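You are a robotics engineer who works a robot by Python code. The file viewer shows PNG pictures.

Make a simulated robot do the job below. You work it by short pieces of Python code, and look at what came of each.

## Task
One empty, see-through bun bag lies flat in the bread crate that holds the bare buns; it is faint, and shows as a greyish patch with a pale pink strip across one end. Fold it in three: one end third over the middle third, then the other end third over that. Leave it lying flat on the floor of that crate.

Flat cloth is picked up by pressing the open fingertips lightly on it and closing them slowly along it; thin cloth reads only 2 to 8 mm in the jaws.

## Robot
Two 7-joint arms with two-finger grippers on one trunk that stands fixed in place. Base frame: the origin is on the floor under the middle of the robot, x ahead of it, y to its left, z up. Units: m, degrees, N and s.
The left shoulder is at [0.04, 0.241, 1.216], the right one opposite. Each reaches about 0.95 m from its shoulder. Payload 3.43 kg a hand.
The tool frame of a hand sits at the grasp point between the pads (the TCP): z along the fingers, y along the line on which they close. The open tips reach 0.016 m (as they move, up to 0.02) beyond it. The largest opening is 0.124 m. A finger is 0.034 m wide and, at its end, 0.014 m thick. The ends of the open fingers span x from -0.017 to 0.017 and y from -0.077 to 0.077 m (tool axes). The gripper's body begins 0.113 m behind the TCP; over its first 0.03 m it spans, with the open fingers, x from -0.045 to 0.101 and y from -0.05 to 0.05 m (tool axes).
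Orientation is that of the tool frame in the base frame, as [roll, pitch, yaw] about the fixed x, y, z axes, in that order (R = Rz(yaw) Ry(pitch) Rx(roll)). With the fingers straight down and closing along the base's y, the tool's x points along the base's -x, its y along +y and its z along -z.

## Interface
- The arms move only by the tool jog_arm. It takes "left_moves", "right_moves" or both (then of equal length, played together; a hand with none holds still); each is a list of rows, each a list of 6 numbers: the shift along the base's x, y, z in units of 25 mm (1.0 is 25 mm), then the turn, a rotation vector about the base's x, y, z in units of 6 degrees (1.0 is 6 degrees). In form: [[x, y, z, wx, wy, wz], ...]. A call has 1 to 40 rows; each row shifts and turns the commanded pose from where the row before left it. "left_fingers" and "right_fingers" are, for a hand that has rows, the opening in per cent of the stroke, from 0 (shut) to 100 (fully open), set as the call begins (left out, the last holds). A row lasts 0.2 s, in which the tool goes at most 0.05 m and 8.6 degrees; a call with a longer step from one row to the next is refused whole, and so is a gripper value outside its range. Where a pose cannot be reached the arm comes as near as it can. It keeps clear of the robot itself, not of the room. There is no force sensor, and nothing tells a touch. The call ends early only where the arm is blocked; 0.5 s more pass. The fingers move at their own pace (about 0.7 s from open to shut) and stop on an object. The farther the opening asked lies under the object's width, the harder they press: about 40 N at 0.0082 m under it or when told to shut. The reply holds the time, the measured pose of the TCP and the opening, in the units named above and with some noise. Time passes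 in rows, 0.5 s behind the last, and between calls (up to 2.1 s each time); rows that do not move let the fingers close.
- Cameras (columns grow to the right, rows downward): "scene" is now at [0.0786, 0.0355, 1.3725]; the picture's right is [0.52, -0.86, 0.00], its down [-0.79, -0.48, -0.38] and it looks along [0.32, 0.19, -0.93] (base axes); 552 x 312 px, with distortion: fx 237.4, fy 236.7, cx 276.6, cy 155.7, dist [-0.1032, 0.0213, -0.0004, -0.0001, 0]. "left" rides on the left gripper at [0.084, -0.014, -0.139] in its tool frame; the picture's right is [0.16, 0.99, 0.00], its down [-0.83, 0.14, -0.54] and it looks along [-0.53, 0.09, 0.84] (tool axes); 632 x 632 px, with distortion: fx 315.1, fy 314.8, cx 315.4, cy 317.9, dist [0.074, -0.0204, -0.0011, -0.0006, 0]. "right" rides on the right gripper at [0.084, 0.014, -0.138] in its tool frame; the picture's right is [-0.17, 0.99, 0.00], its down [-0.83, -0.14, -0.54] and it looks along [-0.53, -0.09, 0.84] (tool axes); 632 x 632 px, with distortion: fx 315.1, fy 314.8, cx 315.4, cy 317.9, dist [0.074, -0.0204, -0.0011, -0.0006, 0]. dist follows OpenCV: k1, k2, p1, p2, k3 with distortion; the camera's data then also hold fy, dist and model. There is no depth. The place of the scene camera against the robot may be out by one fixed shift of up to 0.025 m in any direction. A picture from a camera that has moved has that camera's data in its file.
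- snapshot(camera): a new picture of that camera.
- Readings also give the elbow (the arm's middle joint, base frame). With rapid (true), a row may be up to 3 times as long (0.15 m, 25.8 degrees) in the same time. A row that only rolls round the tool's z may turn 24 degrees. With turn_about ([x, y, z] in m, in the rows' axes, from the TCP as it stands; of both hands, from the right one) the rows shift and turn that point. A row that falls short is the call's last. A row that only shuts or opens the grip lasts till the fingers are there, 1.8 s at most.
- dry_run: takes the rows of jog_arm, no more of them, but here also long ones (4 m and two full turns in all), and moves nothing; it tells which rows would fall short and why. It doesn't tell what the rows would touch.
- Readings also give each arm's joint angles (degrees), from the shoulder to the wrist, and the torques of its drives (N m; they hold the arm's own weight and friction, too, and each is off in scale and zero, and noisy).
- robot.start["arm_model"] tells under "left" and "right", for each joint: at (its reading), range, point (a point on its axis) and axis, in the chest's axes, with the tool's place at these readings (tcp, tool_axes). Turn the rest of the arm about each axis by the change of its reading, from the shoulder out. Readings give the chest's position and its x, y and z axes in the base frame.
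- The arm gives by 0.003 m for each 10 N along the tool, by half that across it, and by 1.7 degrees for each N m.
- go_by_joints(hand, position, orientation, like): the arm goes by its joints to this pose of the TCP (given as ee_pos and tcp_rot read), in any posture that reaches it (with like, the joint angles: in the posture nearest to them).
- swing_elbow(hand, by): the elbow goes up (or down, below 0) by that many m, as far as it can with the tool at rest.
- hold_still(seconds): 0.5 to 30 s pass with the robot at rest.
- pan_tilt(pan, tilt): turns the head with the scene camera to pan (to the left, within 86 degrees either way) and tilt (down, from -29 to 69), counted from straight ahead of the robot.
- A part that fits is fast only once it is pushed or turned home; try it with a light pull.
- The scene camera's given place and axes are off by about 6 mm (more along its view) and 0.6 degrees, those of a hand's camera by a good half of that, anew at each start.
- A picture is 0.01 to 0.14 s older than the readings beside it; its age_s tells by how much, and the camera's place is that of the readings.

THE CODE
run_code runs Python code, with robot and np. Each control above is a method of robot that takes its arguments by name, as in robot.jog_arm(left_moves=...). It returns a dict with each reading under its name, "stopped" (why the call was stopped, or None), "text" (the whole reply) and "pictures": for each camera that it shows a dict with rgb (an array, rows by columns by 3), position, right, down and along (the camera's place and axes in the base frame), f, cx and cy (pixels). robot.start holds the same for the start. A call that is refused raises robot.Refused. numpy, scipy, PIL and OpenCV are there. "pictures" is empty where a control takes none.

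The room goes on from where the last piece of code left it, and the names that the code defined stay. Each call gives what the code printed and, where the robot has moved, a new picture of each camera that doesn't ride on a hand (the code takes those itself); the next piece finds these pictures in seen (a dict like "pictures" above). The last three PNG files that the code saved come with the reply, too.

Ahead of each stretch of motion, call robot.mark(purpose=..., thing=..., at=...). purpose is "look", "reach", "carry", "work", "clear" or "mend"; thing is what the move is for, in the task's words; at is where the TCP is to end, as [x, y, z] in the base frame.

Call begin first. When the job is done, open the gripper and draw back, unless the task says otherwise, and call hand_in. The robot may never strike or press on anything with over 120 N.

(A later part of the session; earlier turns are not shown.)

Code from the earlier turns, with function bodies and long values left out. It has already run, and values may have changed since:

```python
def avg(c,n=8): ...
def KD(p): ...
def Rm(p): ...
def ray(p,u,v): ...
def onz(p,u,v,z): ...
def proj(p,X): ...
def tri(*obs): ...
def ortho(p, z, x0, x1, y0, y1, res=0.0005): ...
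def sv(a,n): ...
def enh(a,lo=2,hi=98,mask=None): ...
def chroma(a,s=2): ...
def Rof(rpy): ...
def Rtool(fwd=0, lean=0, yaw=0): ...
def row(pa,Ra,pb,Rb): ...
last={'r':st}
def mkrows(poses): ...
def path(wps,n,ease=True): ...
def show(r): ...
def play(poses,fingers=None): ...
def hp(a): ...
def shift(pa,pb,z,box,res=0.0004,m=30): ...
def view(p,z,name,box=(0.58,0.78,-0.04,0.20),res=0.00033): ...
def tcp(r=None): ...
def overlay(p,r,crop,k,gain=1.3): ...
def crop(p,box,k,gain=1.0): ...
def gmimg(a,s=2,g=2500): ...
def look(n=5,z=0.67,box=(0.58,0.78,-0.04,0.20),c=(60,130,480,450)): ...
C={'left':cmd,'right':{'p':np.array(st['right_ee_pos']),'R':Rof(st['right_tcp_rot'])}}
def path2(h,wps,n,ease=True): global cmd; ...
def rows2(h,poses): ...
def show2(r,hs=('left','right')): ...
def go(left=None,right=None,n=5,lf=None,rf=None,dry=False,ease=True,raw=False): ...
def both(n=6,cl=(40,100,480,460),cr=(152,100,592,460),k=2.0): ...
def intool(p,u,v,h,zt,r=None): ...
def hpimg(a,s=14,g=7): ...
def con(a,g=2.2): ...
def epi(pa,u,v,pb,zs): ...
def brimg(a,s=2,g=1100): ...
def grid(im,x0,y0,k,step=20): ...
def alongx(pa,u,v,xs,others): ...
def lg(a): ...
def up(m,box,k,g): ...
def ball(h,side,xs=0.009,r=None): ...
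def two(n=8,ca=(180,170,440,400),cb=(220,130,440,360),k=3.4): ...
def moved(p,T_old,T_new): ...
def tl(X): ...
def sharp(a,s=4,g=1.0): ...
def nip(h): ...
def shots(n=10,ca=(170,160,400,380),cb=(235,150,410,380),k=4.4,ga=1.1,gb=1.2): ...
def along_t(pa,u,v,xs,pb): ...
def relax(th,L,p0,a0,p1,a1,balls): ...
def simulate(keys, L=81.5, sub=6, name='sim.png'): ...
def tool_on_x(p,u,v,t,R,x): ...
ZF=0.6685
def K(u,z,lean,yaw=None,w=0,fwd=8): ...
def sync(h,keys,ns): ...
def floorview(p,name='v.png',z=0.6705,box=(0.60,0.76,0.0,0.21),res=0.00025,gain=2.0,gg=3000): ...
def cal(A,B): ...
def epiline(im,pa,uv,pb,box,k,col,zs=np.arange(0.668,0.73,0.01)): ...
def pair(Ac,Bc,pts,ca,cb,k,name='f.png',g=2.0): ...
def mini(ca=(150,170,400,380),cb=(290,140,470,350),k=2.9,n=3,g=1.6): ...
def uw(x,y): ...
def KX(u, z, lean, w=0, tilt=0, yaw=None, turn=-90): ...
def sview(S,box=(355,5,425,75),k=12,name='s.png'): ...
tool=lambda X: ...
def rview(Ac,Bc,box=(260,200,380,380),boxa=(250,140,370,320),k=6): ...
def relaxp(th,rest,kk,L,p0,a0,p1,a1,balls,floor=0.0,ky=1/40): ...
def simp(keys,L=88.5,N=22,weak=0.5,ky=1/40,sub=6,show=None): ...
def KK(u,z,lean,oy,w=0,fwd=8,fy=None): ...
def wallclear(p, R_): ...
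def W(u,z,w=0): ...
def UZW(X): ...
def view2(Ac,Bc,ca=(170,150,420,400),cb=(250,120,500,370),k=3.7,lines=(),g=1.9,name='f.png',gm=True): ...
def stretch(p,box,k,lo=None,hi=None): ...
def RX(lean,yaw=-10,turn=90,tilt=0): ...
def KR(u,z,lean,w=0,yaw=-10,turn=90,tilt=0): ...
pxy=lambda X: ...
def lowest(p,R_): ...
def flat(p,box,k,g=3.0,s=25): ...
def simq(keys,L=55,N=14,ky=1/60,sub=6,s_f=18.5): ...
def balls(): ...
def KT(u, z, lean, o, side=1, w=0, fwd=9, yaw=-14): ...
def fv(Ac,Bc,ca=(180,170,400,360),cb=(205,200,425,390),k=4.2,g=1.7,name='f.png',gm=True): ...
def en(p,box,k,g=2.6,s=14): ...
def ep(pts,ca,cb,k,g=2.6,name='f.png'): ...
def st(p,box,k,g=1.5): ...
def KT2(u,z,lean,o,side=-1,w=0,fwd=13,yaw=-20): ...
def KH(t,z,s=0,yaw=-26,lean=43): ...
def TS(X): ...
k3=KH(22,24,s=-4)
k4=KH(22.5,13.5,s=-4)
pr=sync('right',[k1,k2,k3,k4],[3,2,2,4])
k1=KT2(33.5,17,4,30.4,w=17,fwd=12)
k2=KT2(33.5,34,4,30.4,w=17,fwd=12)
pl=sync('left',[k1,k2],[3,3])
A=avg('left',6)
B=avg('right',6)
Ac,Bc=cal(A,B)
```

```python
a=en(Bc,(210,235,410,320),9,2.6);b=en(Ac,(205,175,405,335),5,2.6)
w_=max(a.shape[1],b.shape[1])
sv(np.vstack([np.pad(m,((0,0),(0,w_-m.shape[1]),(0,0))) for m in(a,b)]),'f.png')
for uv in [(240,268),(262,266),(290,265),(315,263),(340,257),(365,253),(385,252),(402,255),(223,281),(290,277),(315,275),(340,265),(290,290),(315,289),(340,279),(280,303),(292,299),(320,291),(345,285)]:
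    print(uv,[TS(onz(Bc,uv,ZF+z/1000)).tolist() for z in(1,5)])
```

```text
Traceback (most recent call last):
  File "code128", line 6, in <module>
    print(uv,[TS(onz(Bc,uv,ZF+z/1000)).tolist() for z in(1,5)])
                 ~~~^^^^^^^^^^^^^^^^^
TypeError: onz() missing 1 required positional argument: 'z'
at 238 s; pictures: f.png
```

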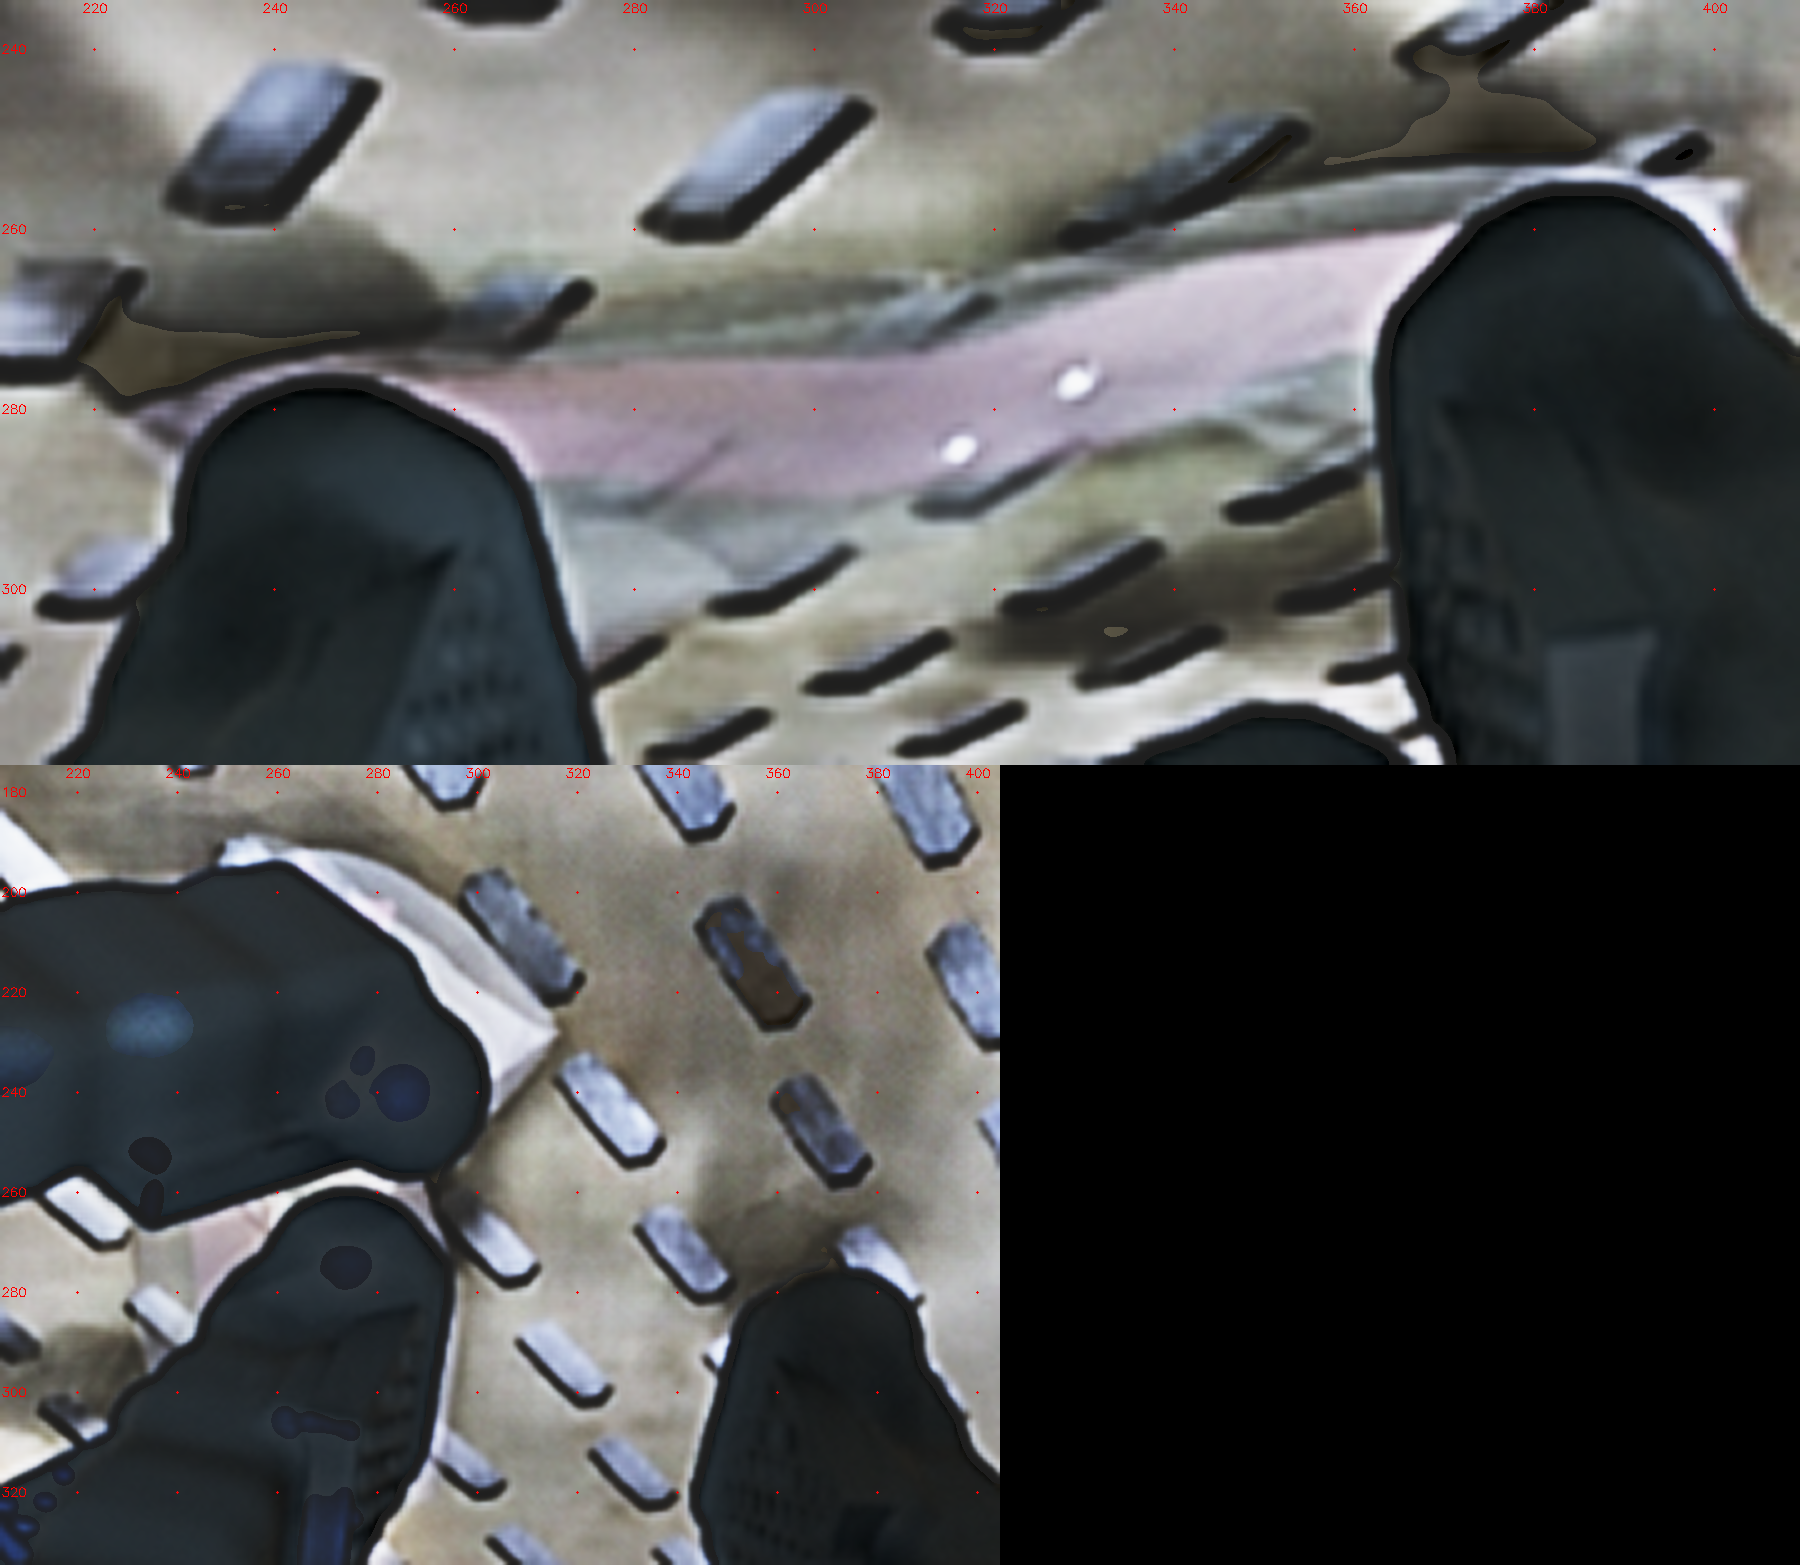

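```python
for uv in [(262,266),(290,265),(315,263),(340,257),(365,253),(385,252),(402,255),(223,281),(290,275),(315,274),(340,263),(290,290),(315,289),(340,279),(280,303),(292,299),(320,291),(345,285)]:
    print(uv,[TS(onz(Bc,*uv,ZF+z/1000)).tolist() for z in(1,5,9)])
print()
for uv in [(249,190),(316,227),(290,258),(231,267),(236,295),(243,268),(258,263),(296,285),(293,320)]:
    print(uv,[TS(onz(Ac,*uv,ZF+z/1000)).tolist() for z in(1,5,9)])
```

```text
(262, 266) [[5.4, 1.0, 19.2], [-3.0, 5.0, 17.0], [-11.6, 9.0, 14.7]]
(290, 265) [[9.2, 1.0, 5.7], [0.5, 5.0, 4.3], [-8.2, 9.0, 2.9]]
(315, 263) [[11.4, 1.0, -6.9], [2.6, 5.0, -7.6], [-6.3, 9.0, -8.3]]
(340, 257) [[8.8, 1.0, -20.0], [0.2, 5.0, -19.9], [-8.5, 9.0, -19.8]]
(365, 253) [[8.8, 1.0, -32.4], [0.1, 5.0, -31.6], [-8.5, 9.0, -30.8]]
(385, 252) [[11.4, 1.0, -42.5], [2.6, 5.0, -41.1], [-6.3, 9.0, -39.7]]
(402, 255) [[18.4, 1.0, -51.9], [9.1, 5.0, -49.9], [-0.1, 9.0, -47.9]]
(223, 281) [[16.7, 1.0, 44.2], [7.5, 5.0, 40.4], [-1.6, 9.0, 36.7]]
(290, 275) [[21.9, 1.0, 8.3], [12.5, 5.0, 6.8], [3.0, 9.0, 5.2]]
(315, 274) [[25.8, 1.0, -5.1], [16.1, 5.0, -5.9], [6.4, 9.0, -6.7]]
(340, 263) [[16.2, 1.0, -19.6], [7.1, 5.0, -19.6], [-2.1, 9.0, -19.5]]
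(290, 290) [[45.3, 1.0, 13.2], [34.5, 5.0, 11.4], [23.7, 9.0, 9.5]]
(315, 289) [[50.2, 1.0, -2.0], [39.0, 5.0, -3.0], [27.9, 9.0, -3.9]]
(340, 279) [[39.2, 1.0, -18.5], [28.8, 5.0, -18.5], [18.2, 9.0, -18.5]]
(280, 303) [[68.2, 1.0, 25.1], [56.0, 5.0, 22.4], [43.8, 9.0, 19.9]]
(292, 299) [[63.3, 1.0, 15.5], [51.3, 5.0, 13.5], [39.5, 9.0, 11.5]]
(320, 291) [[55.3, 1.0, -4.6], [43.9, 5.0, -5.5], [32.5, 9.0, -6.3]]
(345, 285) [[50.9, 1.0, -21.1], [39.8, 5.0, -20.9], [28.6, 9.0, -20.8]]

(249, 190) [[12.3, 1.0, -47.6], [12.6, 5.0, -49.5], [12.9, 9.0, -51.3]]
(316, 227) [[50.1, 1.0, -36.5], [49.4, 5.0, -38.6], [48.9, 9.0, -40.8]]
(290, 258) [[40.0, 1.0, -12.9], [39.6, 5.0, -15.6], [39.2, 9.0, -18.4]]
(231, 267) [[6.5, 1.0, 2.5], [6.9, 5.0, -0.7], [7.4, 9.0, -3.7]]
(236, 295) [[11.2, 1.0, 24.6], [11.5, 5.0, 21.0], [11.9, 9.0, 17.3]]
(243, 268) [[13.6, 1.0, 1.4], [13.9, 5.0, -1.6], [14.1, 9.0, -4.7]]
(258, 263) [[21.9, 1.0, -4.6], [22.0, 5.0, -7.4], [22.1, 9.0, -10.4]]
(296, 285) [[47.8, 1.0, 6.7], [47.2, 5.0, 3.4], [46.7, 9.0, 0.2]]
(293, 320) [[52.5, 1.0, 39.0], [51.8, 5.0, 35.0], [51.2, 9.0, 31.0]]
at 238 s; pictures: none, as the robot has not moved
```

```python
k1=KT2(14,27,4,30.4,w=19,fwd=12); k2=KT2(12.5,17,4,30.4,w=19,fwd=12); k3=KT2(12.5,6.5,4,30.4,w=19,fwd=12)
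pl=sync('left',[k1,k2,k3],[4,2,4])
print(wallclear(*k3))
robot.mark(purpose='work',thing='bun bag: press the centre of the second crease',at=[float(v) for v in k3[0]])
go(left=pl,raw=True)
print([TS(ball(h,s,xs)).tolist() for h in('left','right') for s in(-1,1) for xs in (0.009,-0.009)])
A=avg('left',6);B=avg('right',6);Ac,Bc=cal(A,B)
fv(Ac,Bc,ca=(200,190,420,380),cb=(205,190,425,380),k=4.2,gm=False)
```

```text
(65, 230)
t 239.9 stopped None
  left [0.7046, 0.0854, 0.6921] err mm [-0.3 -1.2  6.6] rot err [-0.7  0.1 -0.2] open 0.0304 tau [22.36, -0.97, 4.53, 3.86] q [59.6, -0.1, -67.1, 28.6, 70.9, -73.2, 29.3] elb [0.3601, 0.2108, 1.0412]
[[13.5, 11.5, -11.9], [15.1, 15.3, 5.7], [62.3, 14.3, -16.8], [63.8, 18.1, 0.7], [18.0, 11.9, 30.8], [31.1, 24.2, 30.8], [18.0, 11.5, -37.5], [31.1, 23.9, -37.6]]
at 240 s; pictures: scene, f.png
```

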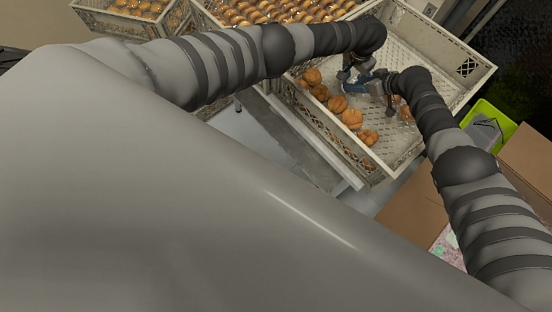

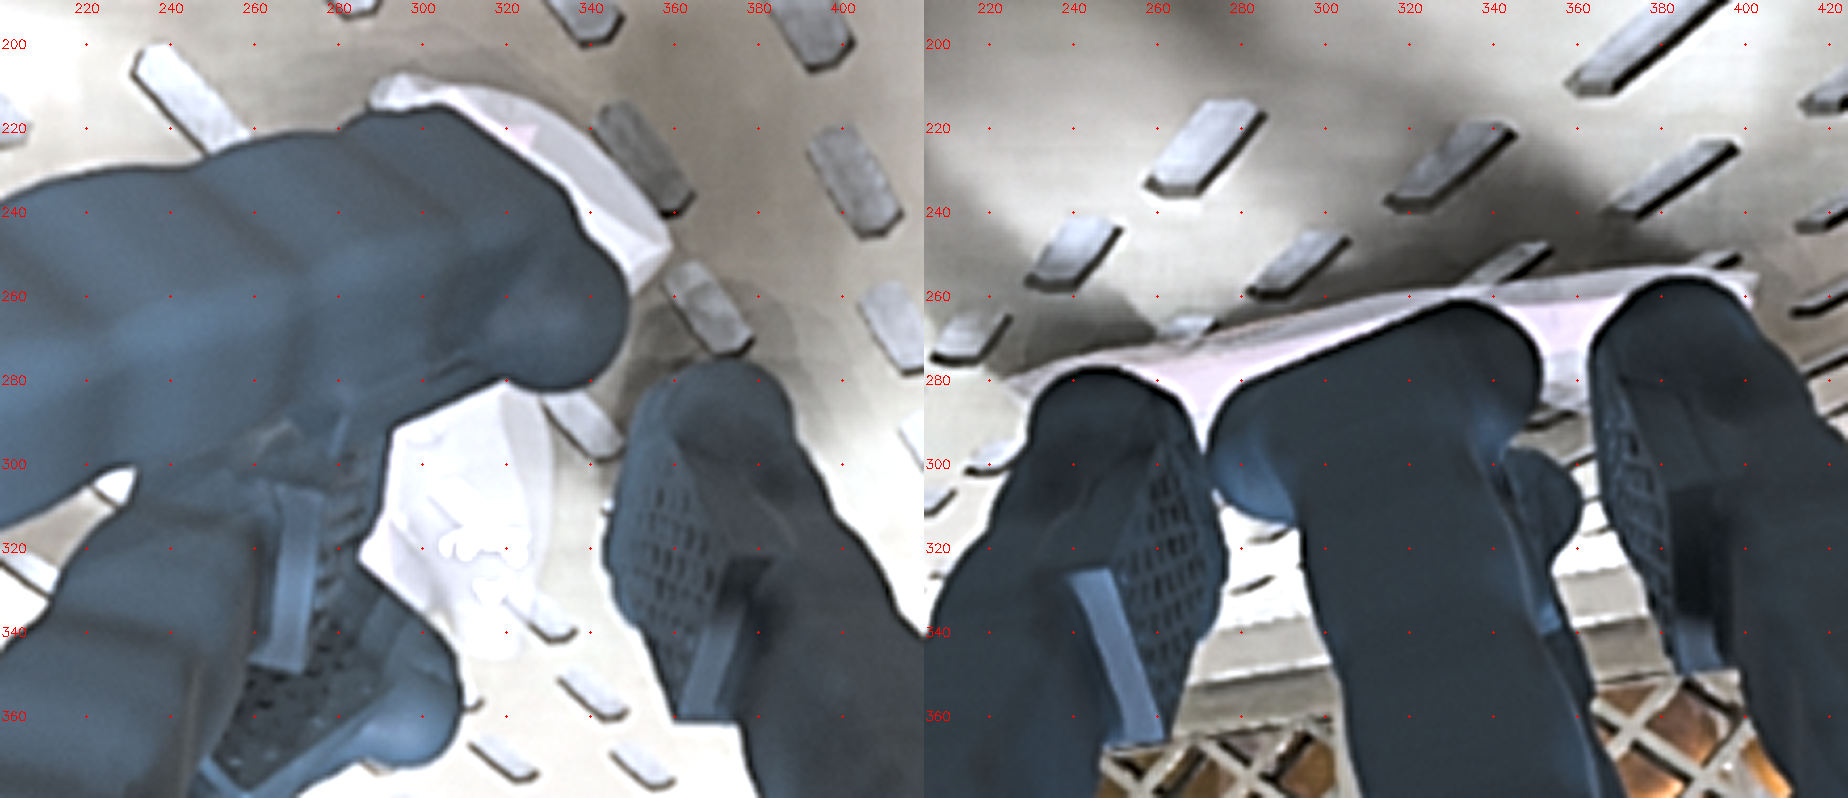

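```python
k1=KH(22.5,24,s=-4); k2=KH(24,33,s=-4); k3=KH(30,35,s=-4)
pr=sync('right',[k1,k2,k3],[3,2,3])
t=go(right=pr,raw=True,dry=True)
pr2=pr+[KH(34,z,s=-4) for z in (30,24,18,13.5)]
t2=go(right=pr2,raw=True,dry=True)
if 'every row' in t:
    robot.mark(purpose='work',thing='bun bag: press the flap sides flat',at=[float(v) for v in k3[0]])
    go(right=pr,raw=True)
    A=avg('left',6);B=avg('right',6);Ac,Bc=cal(A,B)
    fv(Ac,Bc,ca=(220,180,440,370),cb=(205,170,425,360),k=4.2,gm=False)
```

```text
every row is in reach
every row is in reach
t 242.5 stopped None
  right [0.7006, 0.0717, 0.7098] err mm [-0.9  0.5 -0.3] rot err [ 0.2 -0.2  0.2] open 0.0497 tau [23.69, -5.02, 3.73, 6.28] q [52.4, -1.9, -54.7, 30.3, 91.9, -49.6, -45.0] elb [0.3392, -0.2042, 1.0069]
at 242 s; pictures: scene, f.png
```

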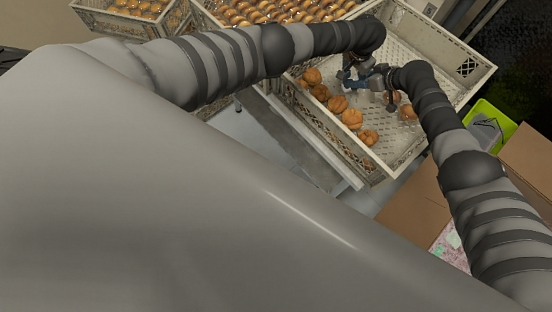

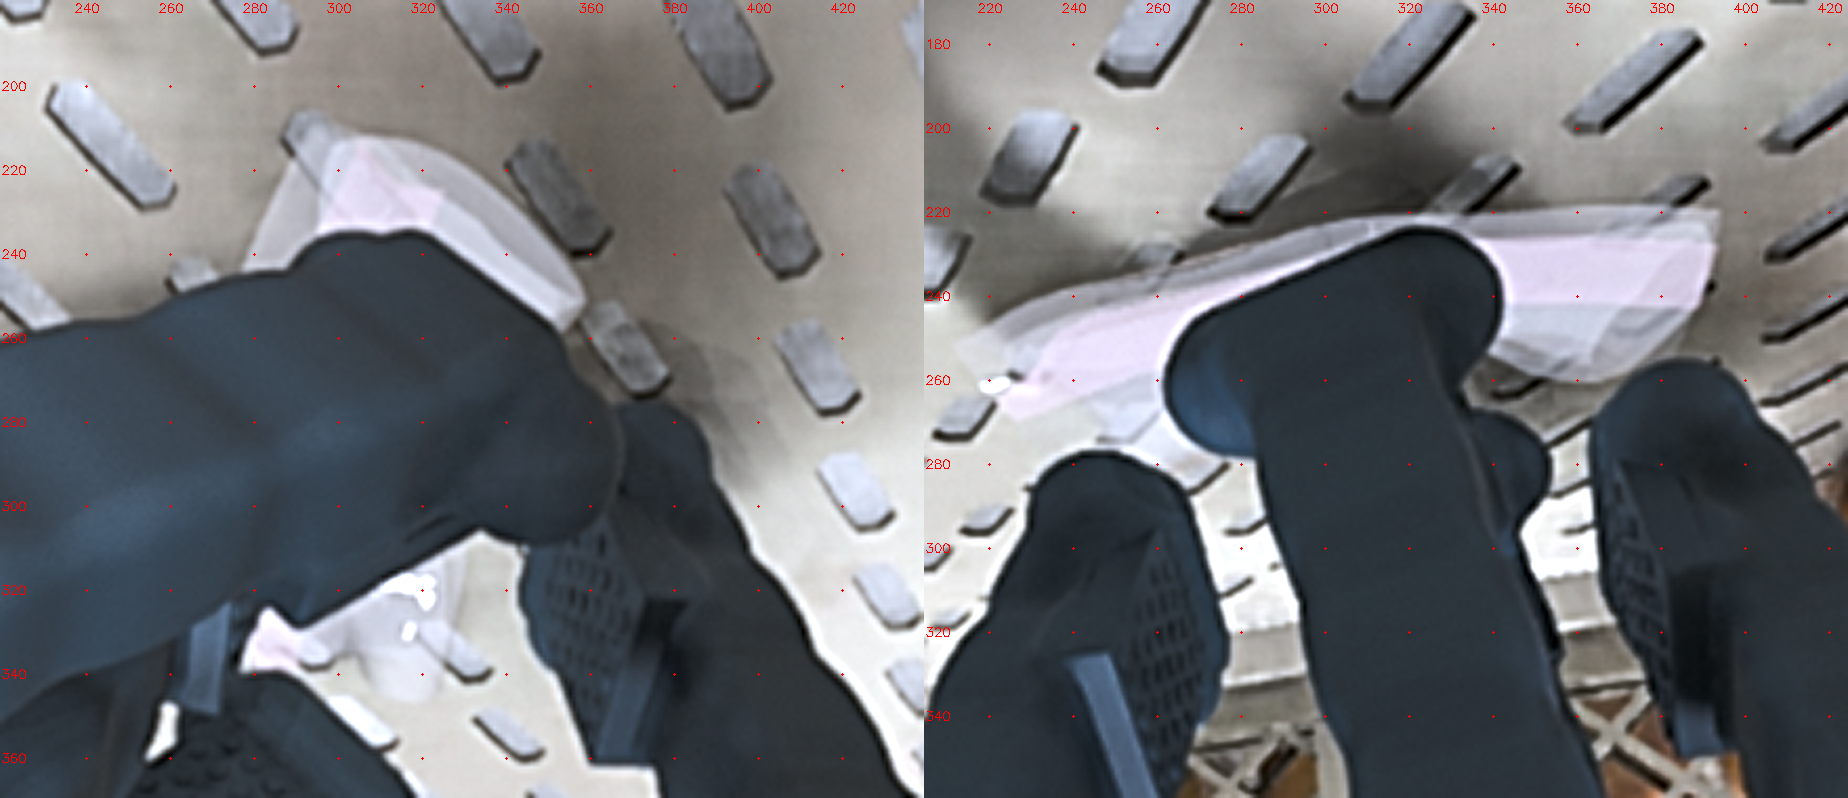

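```python
ep([(277,339),(318,346),(358,251),(325,225),(294,206),(306,331)],(255,190,385,360),(200,200,410,300),5.4)
```

```text
at 242 s; pictures: f.png
```

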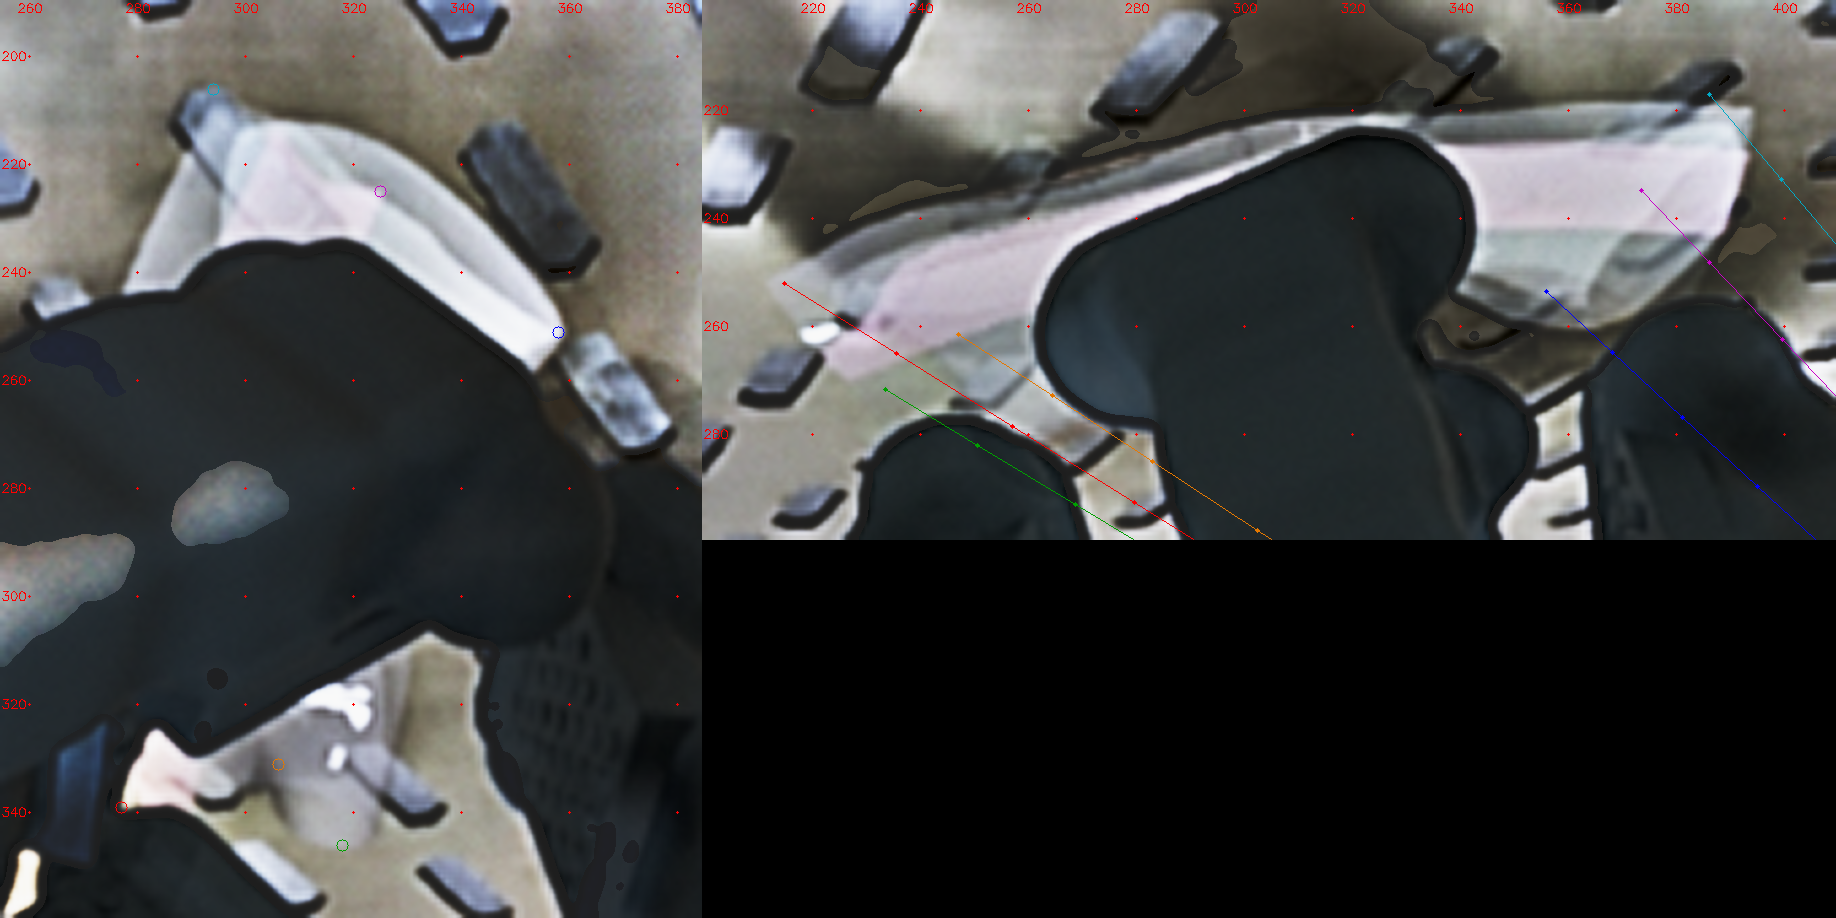

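```python
for uv in [(318,346),(306,335),(324,335),(330,310),(358,251),(325,225)]:
    print(uv,[TS(onz(Ac,*uv,ZF+z/1000)).tolist() for z in(1,8,16)])
for uv in [(268,286),(276,280),(258,274),(247,274),(245,264),(226,270),(212,251),(365,261),(385,246)]:
    print('B',uv,[TS(onz(Bc,*uv,ZF+z/1000)).tolist() for z in(1,8,16)])
print([TS(ball(h,s,xs)).tolist() for h in('left','right') for s in(-1,1) for xs in (0.009,-0.009)])
```

```text
(318, 346) [[50.2, 1.0, 44.6], [47.9, 8.0, 36.5], [45.5, 16.0, 27.2]]
(306, 335) [[39.8, 1.0, 35.7], [38.1, 8.0, 28.0], [36.1, 16.0, 19.3]]
(324, 335) [[51.2, 1.0, 32.9], [48.8, 8.0, 25.3], [46.3, 16.0, 16.7]]
(330, 310) [[48.6, 1.0, 10.1], [46.5, 8.0, 3.8], [44.0, 16.0, -3.5]]
(358, 251) [[50.7, 1.0, -33.2], [48.5, 8.0, -37.3], [45.9, 16.0, -42.1]]
(325, 225) [[30.6, 1.0, -42.8], [29.4, 8.0, -46.4], [28.0, 16.0, -50.6]]
B (268, 286) [[80.0, 1.0, 32.0], [62.2, 8.0, 27.6], [41.8, 16.0, 22.6]]
B (276, 280) [[70.9, 1.0, 23.8], [53.8, 8.0, 20.0], [34.5, 16.0, 15.9]]
B (258, 274) [[56.4, 1.0, 32.2], [40.6, 8.0, 27.8], [22.5, 16.0, 22.7]]
B (247, 274) [[53.8, 1.0, 38.6], [38.2, 8.0, 33.7], [20.4, 16.0, 28.1]]
B (245, 264) [[39.2, 1.0, 34.8], [24.8, 8.0, 30.2], [8.4, 16.0, 24.9]]
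B (226, 270) [[43.5, 1.0, 48.4], [28.8, 8.0, 42.6], [11.9, 16.0, 36.0]]
B (212, 251) [[18.1, 1.0, 45.5], [5.4, 8.0, 40.0], [-9.0, 16.0, 33.7]]
B (365, 261) [[61.5, 1.0, -38.0], [45.3, 8.0, -36.5], [26.7, 16.0, -34.8]]
B (385, 246) [[44.2, 1.0, -49.3], [29.4, 8.0, -46.8], [12.5, 16.0, -44.1]]
[[13.7, 11.0, -10.7], [15.2, 14.8, 6.9], [62.4, 13.4, -15.4], [63.9, 17.2, 2.0], [23.7, 28.6, 29.2], [36.8, 41.0, 29.1], [23.4, 28.5, -39.1], [36.5, 40.9, -39.2]]
at 242 s; pictures: none, as the robot has not moved
```

```python
for yaw in (-26,-29):
    k1=KH(38,33,s=-4,yaw=yaw); k2=KH(39,13.5,s=-4,yaw=yaw)
    pr=sync('right',[k1,k2],[3,5])
    t=go(right=pr,raw=True,dry=True)
    if 'every row' in t: break
if 'every row' in t:
    print(yaw)
    robot.mark(purpose='work',thing='bun bag: press the flap sides flat',at=[float(v) for v in k2[0]])
    go(right=pr,raw=True)
    print([TS(ball(h,s,xs)).tolist() for h in('left','right') for s in(-1,1) for xs in (0.009,-0.009)])
    A=avg('left',6);B=avg('right',6);Ac,Bc=cal(A,B)
    fv(Ac,Bc,ca=(220,180,440,370),cb=(205,170,425,360),k=4.2,gm=False)
```

```text
right hand would fall short: row 7 (row 7: the arm is stretched; short by 0.005 m and 0.0 degrees; no clear posture reaches the last pose from here)
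every row is in reach
-29
t 244.6 stopped None
  right [0.7064, 0.0789, 0.6923] err mm [ 1.3 -0.5  3.7] rot err [ 1.5 -0.8  0.2] open 0.0497 tau [19.23, -7.39, 0.73, 4.81] q [55.2, -9.6, -48.9, 12.3, 96.8, -44.8, -59.9] elb [0.345, -0.157, 1.0306]
[[18.3, 10.9, -12.1], [19.9, 14.7, 5.5], [66.9, 12.9, -17.1], [68.6, 16.7, 0.4], [31.2, 11.0, 31.2], [44.0, 23.7, 31.8], [34.5, 11.1, -37.1], [47.3, 23.8, -36.4]]
at 245 s; pictures: scene, f.png
```

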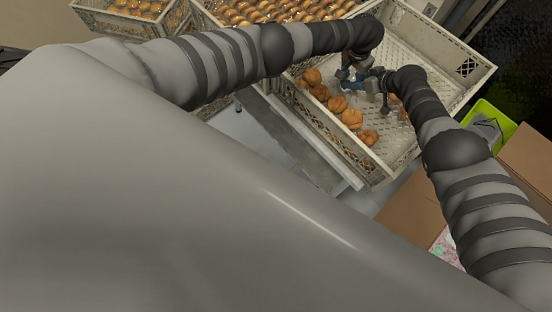

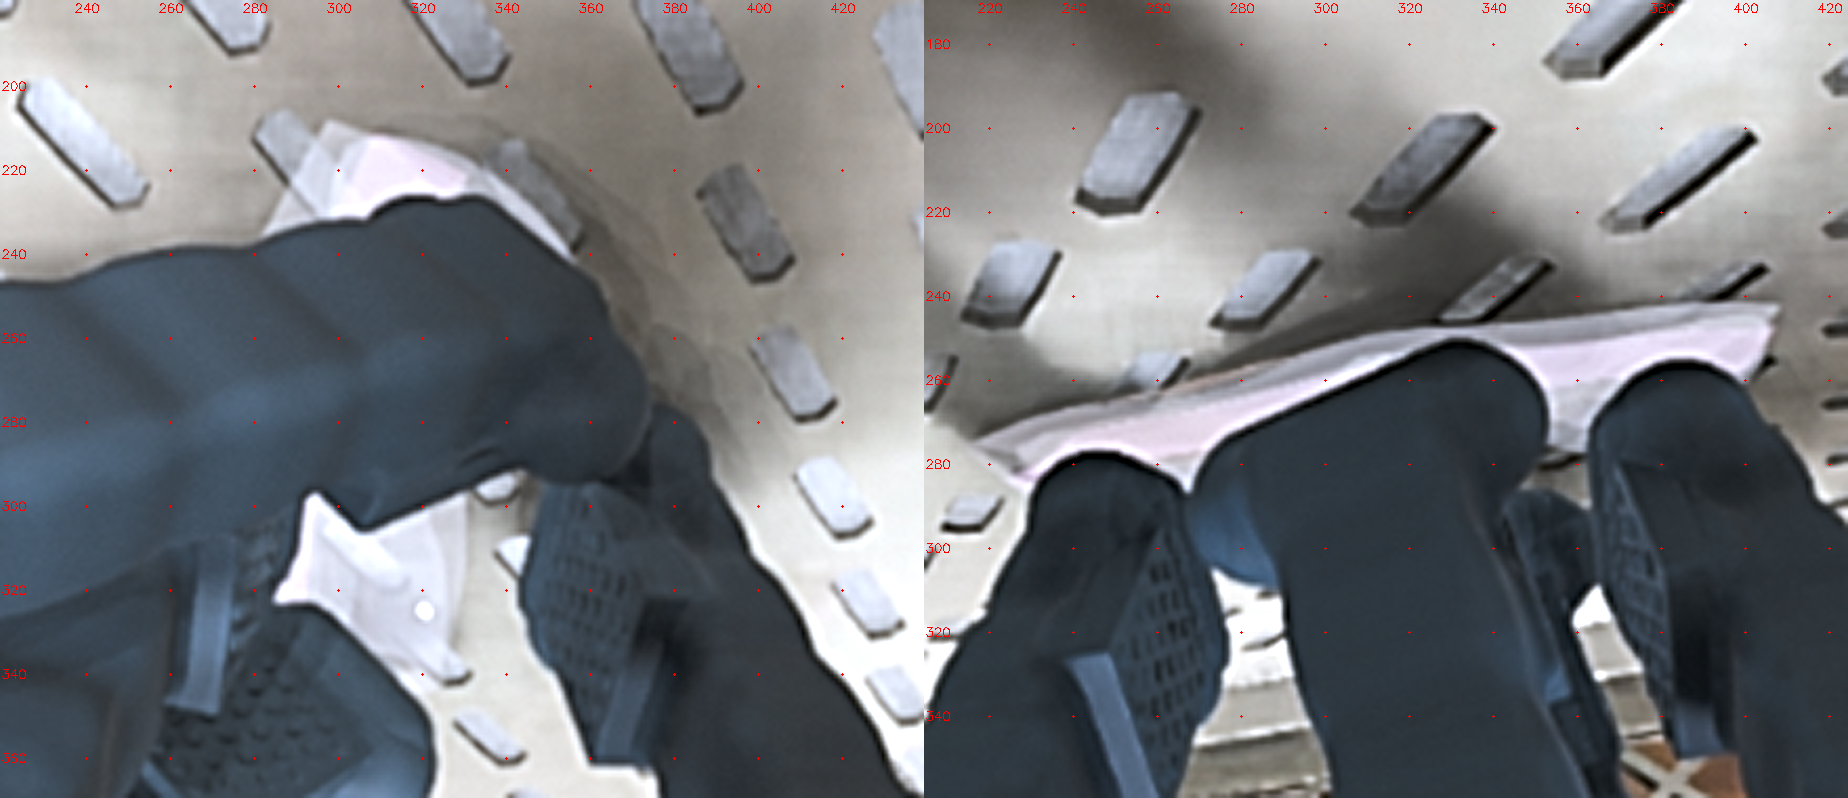

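```python
r=last['r'];print(r['text'])
for h in('left','right'):
    print(h,(np.array(r[h+'_ee_pos'])-C[h]['p'])*1000,(Rof(r[h+'_tcp_rot'])*C[h]['R'].inv()).as_rotvec(degrees=True))
def bodypts(h):
    t=np.array(r[h+'_ee_pos']);R=Rof(r[h+'_tcp_rot'])
    pts=[(x,y,z) for x in np.linspace(-0.045,0.101,15) for y in np.linspace(-0.05,0.05,11) for z in (-0.113,-0.128,-0.143)]+[(x,y,z) for x in np.linspace(-0.04,0.04,9) for y in np.linspace(-0.045,0.045,9) for z in np.arange(-0.15,-0.28,-0.01)]
    return t+R.apply(np.array(pts))
from scipy.spatial.distance import cdist
D=cdist(bodypts('left'),bodypts('right'));i,j=np.unravel_index(D.argmin(),D.shape);print(D.min(),TS(bodypts('left')[i]),TS(bodypts('right')[j]))
sv(np.hstack([A['rgb'],B['rgb']]),'g.png')
```

```text
time_s: 244.6
left_ee_pos: [0.7065, 0.0899, 0.6911]
left_tcp_rot: [177.6, 12.2, 159.4]
left_opening: 0.0304
left_joint angles: [59.6, 0.3, -66.2, 28.1, 71.8, -72.6, 27.7]
left_joint torques: [19.67, -5.37, 3.97, 6.47, 0.81, -0.33, -0.24]
left_elbow: [0.359, 0.2159, 1.0391]
right_ee_pos: [0.7064, 0.0789, 0.6923]
right_tcp_rot: [179.9, 44.7, -118.9]
right_opening: 0.0497
right_joint angles: [55.2, -9.6, -48.9, 12.3, 96.8, -44.8, -59.9]
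right_joint torques: [19.23, -7.39, 0.73, 4.81, -0.15, 0.38, 0.08]
right_elbow: [0.345, -0.157, 1.0306]
right joints allow a turn about the tool's z of: [130.0, -120.0]
chest position: [-0.0005, -0.0006, 1.2145]
chest axes: [[1.0, 0.0, 0.0008], [0.0, 1.0, 0.0001], [-0.0008, -0.0001, 1.0]]
head pan, tilt: [31.2, 68.0]
left [1.64966461 3.33849697 5.60908245] [-1.62602023  0.36968806 -0.10417564]
right [ 1.28295612 -0.53927976  3.71781669] [ 1.52248081 -0.75977202  0.16927247]
0.0036253871241856738 [-12.5 133.8 -12.5] [-14.  135.8 -15.1]
at 245 s; pictures: g.png
```

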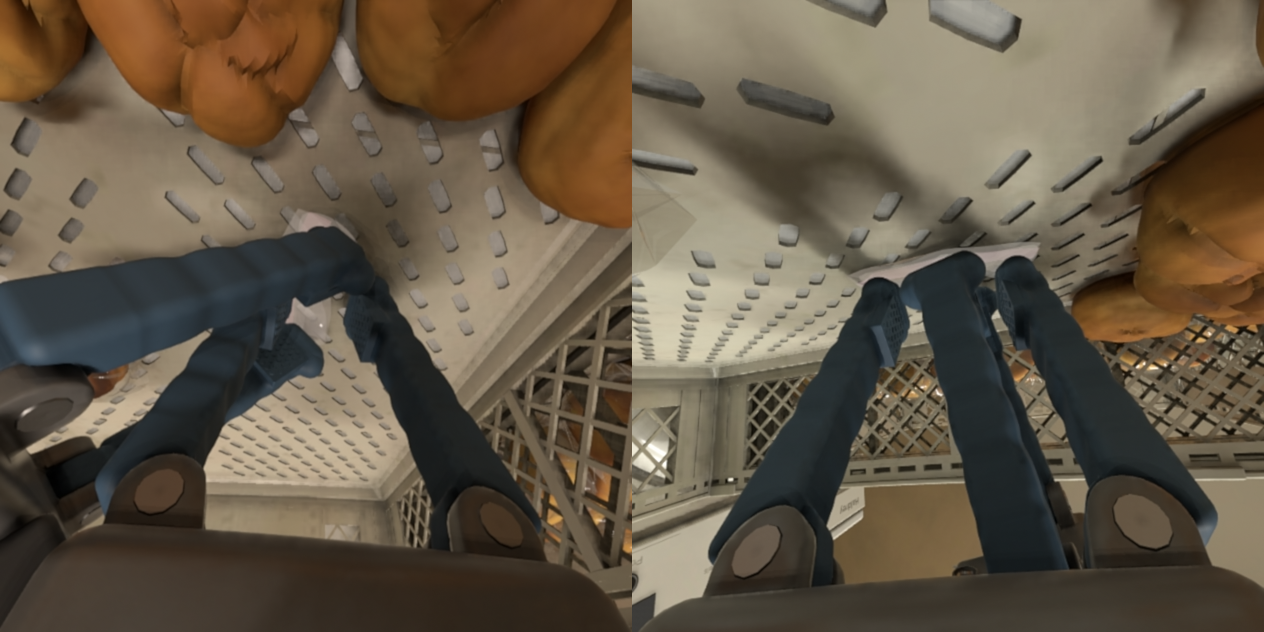

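```python
k1=KT2(19,16,3,30.4,w=19,fwd=12); k2=KT2(28,30,1,30.4,w=17,fwd=11); k3=KK(74,46,-1,-14,fwd=9)
print([wallclear(*k) for k in(k1,k2,k3)])
pl=sync('left',[k1,k2,k3],[3,2,4])
t=go(left=pl,raw=True,dry=True)
robot.mark(purpose='clear',thing='bun bag: lift the left finger off the crease',at=[float(v) for v in k3[0]])
go(left=pl,raw=True)
r=last['r']
for h in('left','right'):
    print(h,(np.array(r[h+'_ee_pos'])-C[h]['p'])*1000,(Rof(r[h+'_tcp_rot'])*C[h]['R'].inv()).as_rotvec(degrees=True),r[h+'_joint torques'])
print([TS(ball(h,s,xs)).tolist() for h in('left','right') for s in(-1,1) for xs in (0.009,-0.009)])
A=avg('left',6);B=avg('right',6);Ac,Bc=cal(A,B)
fv(Ac,Bc,ca=(160,170,380,360),cb=(205,190,425,380),k=4.2,gm=False)
```

```text
[(56, 239), (43, 252), (23, 263)]
every row is in reach
t 246.9 stopped None
  left [0.6967, 0.1233, 0.7195] err mm [ 3.1 -5.  -3.9] rot err [-0.1 -1.   1. ] open 0.0318 tau [27.58, 5.82, 6.64, 5.02] q [59.2, 9.6, -65.6, 42.5, 77.8, -82.4, 40.7] elb [0.3602, 0.2755, 1.0402]
left [ 3.12633772 -4.99301763 -3.8878412 ] [-0.12365815 -0.99990079  0.96016031] [27.58, 5.82, 6.64, 5.02, 0.18, -4.01, -0.58]
right [-1.91704388 12.76072024  6.01781669] [0.89396421 0.17100359 0.74916176] [22.74, 13.73, 0.54, -1.98, -2.6, 3.07, -0.07]
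[[42.3, 41.0, -32.5], [46.2, 44.1, -15.3], [91.4, 40.2, -43.9], [95.3, 43.3, -26.6], [41.8, 13.0, 23.1], [54.8, 25.5, 23.8], [44.6, 13.7, -46.7], [57.6, 26.2, -46.1]]
at 247 s; pictures: scene, f.png
```

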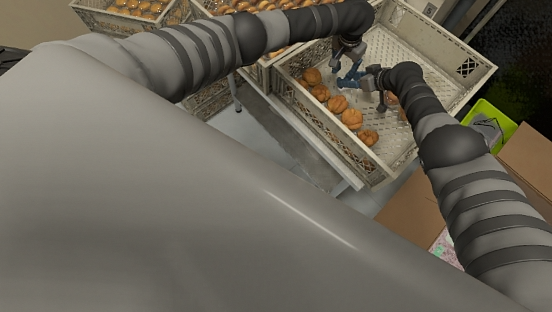

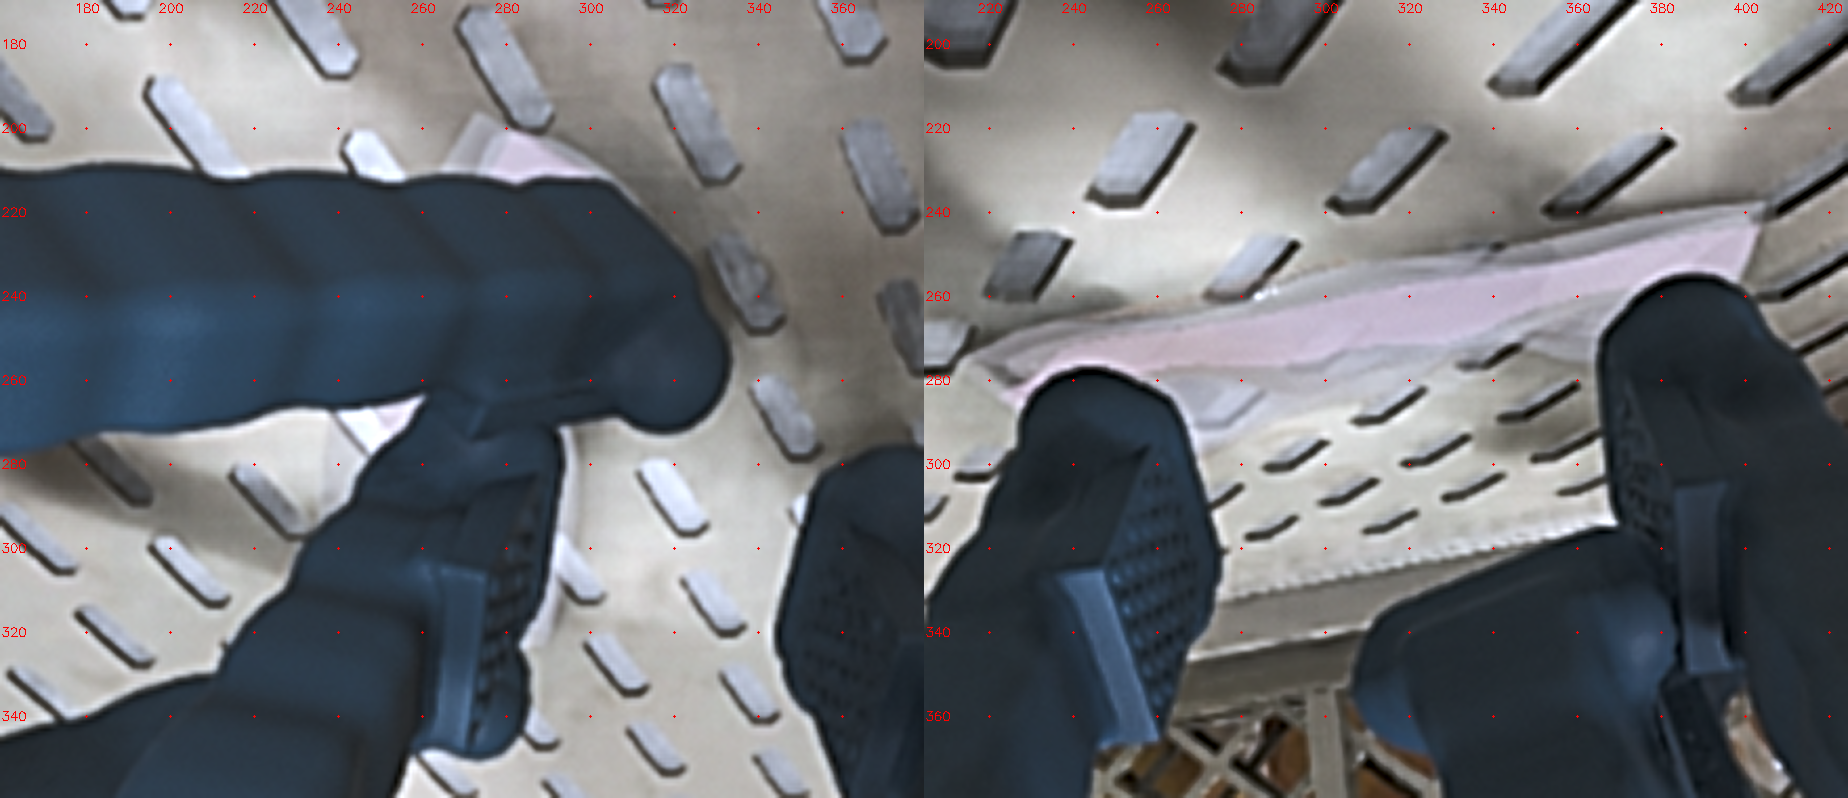

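```python
def handpts(p,R,o):
    f=[(x,s*(o/2+y),z) for s in(-1,1) for x in np.linspace(-0.018,0.018,7) for y in(0,0.009,0.019) for z in np.arange(0.018,-0.114,-0.006)]
    b=[(x,y,z) for x in np.linspace(-0.047,0.101,15) for y in np.linspace(-0.056,0.056,11) for z in (-0.113,-0.128,-0.143)]+[(x,y,z) for x in np.linspace(-0.045,0.045,7) for y in np.linspace(-0.05,0.05,7) for z in np.arange(-0.15,-0.28,-0.015)]
    return np.array(p)+R.apply(np.array(f+b))
def gap(kl,kr,ol=0.0304,orr=0.0497):
    return round(cdist(handpts(*kl,ol),handpts(*kr,orr)).min()*1000,1)
sdir=W(-0.208,0,0.978)-W(0,0,0); tdir=W(0.978,0,0.208)-W(0,0,0); zdir=np.array([0,0,0.001])
p0,R0=C['left']['p'].copy(),C['left']['R']
kl1=(p0+20*sdir+2*zdir,R0); kl2=(p0+24*sdir+4*tdir+14*zdir,R0)
kr1=KH(39,22,s=-7,yaw=-29); kr2=KH(34,34,s=-6,yaw=-29); kr3=KH(5,52,s=-5,yaw=-27)
pl=sync('left',[kl1,kl2,kl2],[3,3,4]); pr=sync('right',[kr1,kr2,kr3],[3,3,4])
print(gap((p0,R0),(C['right']['p'],C['right']['R'])),[gap(a,b) for a,b in zip(pl,pr)],[wallclear(*k) for k in(kl1,kl2)],[wallclear(*k) for k in(kr3,)],[lowest(*k) if False else None for k in (kr3,)])
t=go(left=pl,right=pr,raw=True,dry=True)
```

```text
1.5 [np.float64(0.4), np.float64(0.6), np.float64(4.2), np.float64(5.1), np.float64(6.0), np.float64(7.8), np.float64(7.9), np.float64(9.0), np.float64(10.0), np.float64(16.3)] [(26, 262), (33, 266)] [(193, 79)] [None]
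every row is in reach
at 247 s; pictures: scene
```

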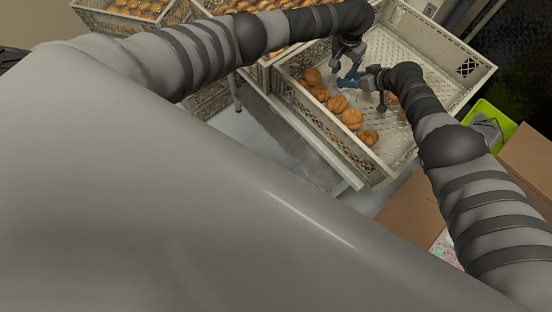

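```python
robot.mark(purpose='mend',thing='free the touching fingers and lift both hands off the bun bag',at=[float(v) for v in kr3[0]])
go(left=pl,right=pr,raw=True)
r=last['r']
for h in('left','right'):
    print(h,(np.array(r[h+'_ee_pos'])-C[h]['p'])*1000,(Rof(r[h+'_tcp_rot'])*C[h]['R'].inv()).as_rotvec(degrees=True),r[h+'_joint torques'])
A=avg('left',8);B=avg('right',8);Ac,Bc=cal(A,B)
fv(Ac,Bc,ca=(160,140,380,330),cb=(205,170,425,360),k=4.2,gm=False)
sv(np.hstack([A['rgb'],B['rgb']]),'g.png')
```

```text
t 250.0 stopped None
  left [0.7174, 0.1203, 0.7383] err mm [ 0.5 -1.1  0.9] rot err [-0.1  0.2  0.1] open 0.0303 tau [28.48, -0.05, 5.74, 5.61] q [63.4, 4.1, -63.7, 30.5, 79.6, -82.3, 33.5] elb [0.3765, 0.2408, 1.0649]
  right [0.6883, 0.0492, 0.7281] err mm [-1.2 -0.   1. ] rot err [-0.  -0.3 -0.3] open 0.0495 tau [23.59, -1.87, 5.64, 6.35] q [50.0, 7.0, -59.0, 47.5, 87.3, -50.5, -30.7] elb [0.3306, -0.2613, 0.994]
left [ 0.50554604 -1.0654285   0.9121588 ] [-0.13267549  0.23701239  0.11261197] [28.48, -0.05, 5.74, 5.61, -0.05, -0.09, -0.16]
right [-1.20126347 -0.023717    1.01781669] [-0.04360265 -0.30584305 -0.27305457] [23.59, -1.87, 5.64, 6.35, 0.44, 0.62, 0.09]
at 250 s; pictures: scene, f.png, g.png
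```

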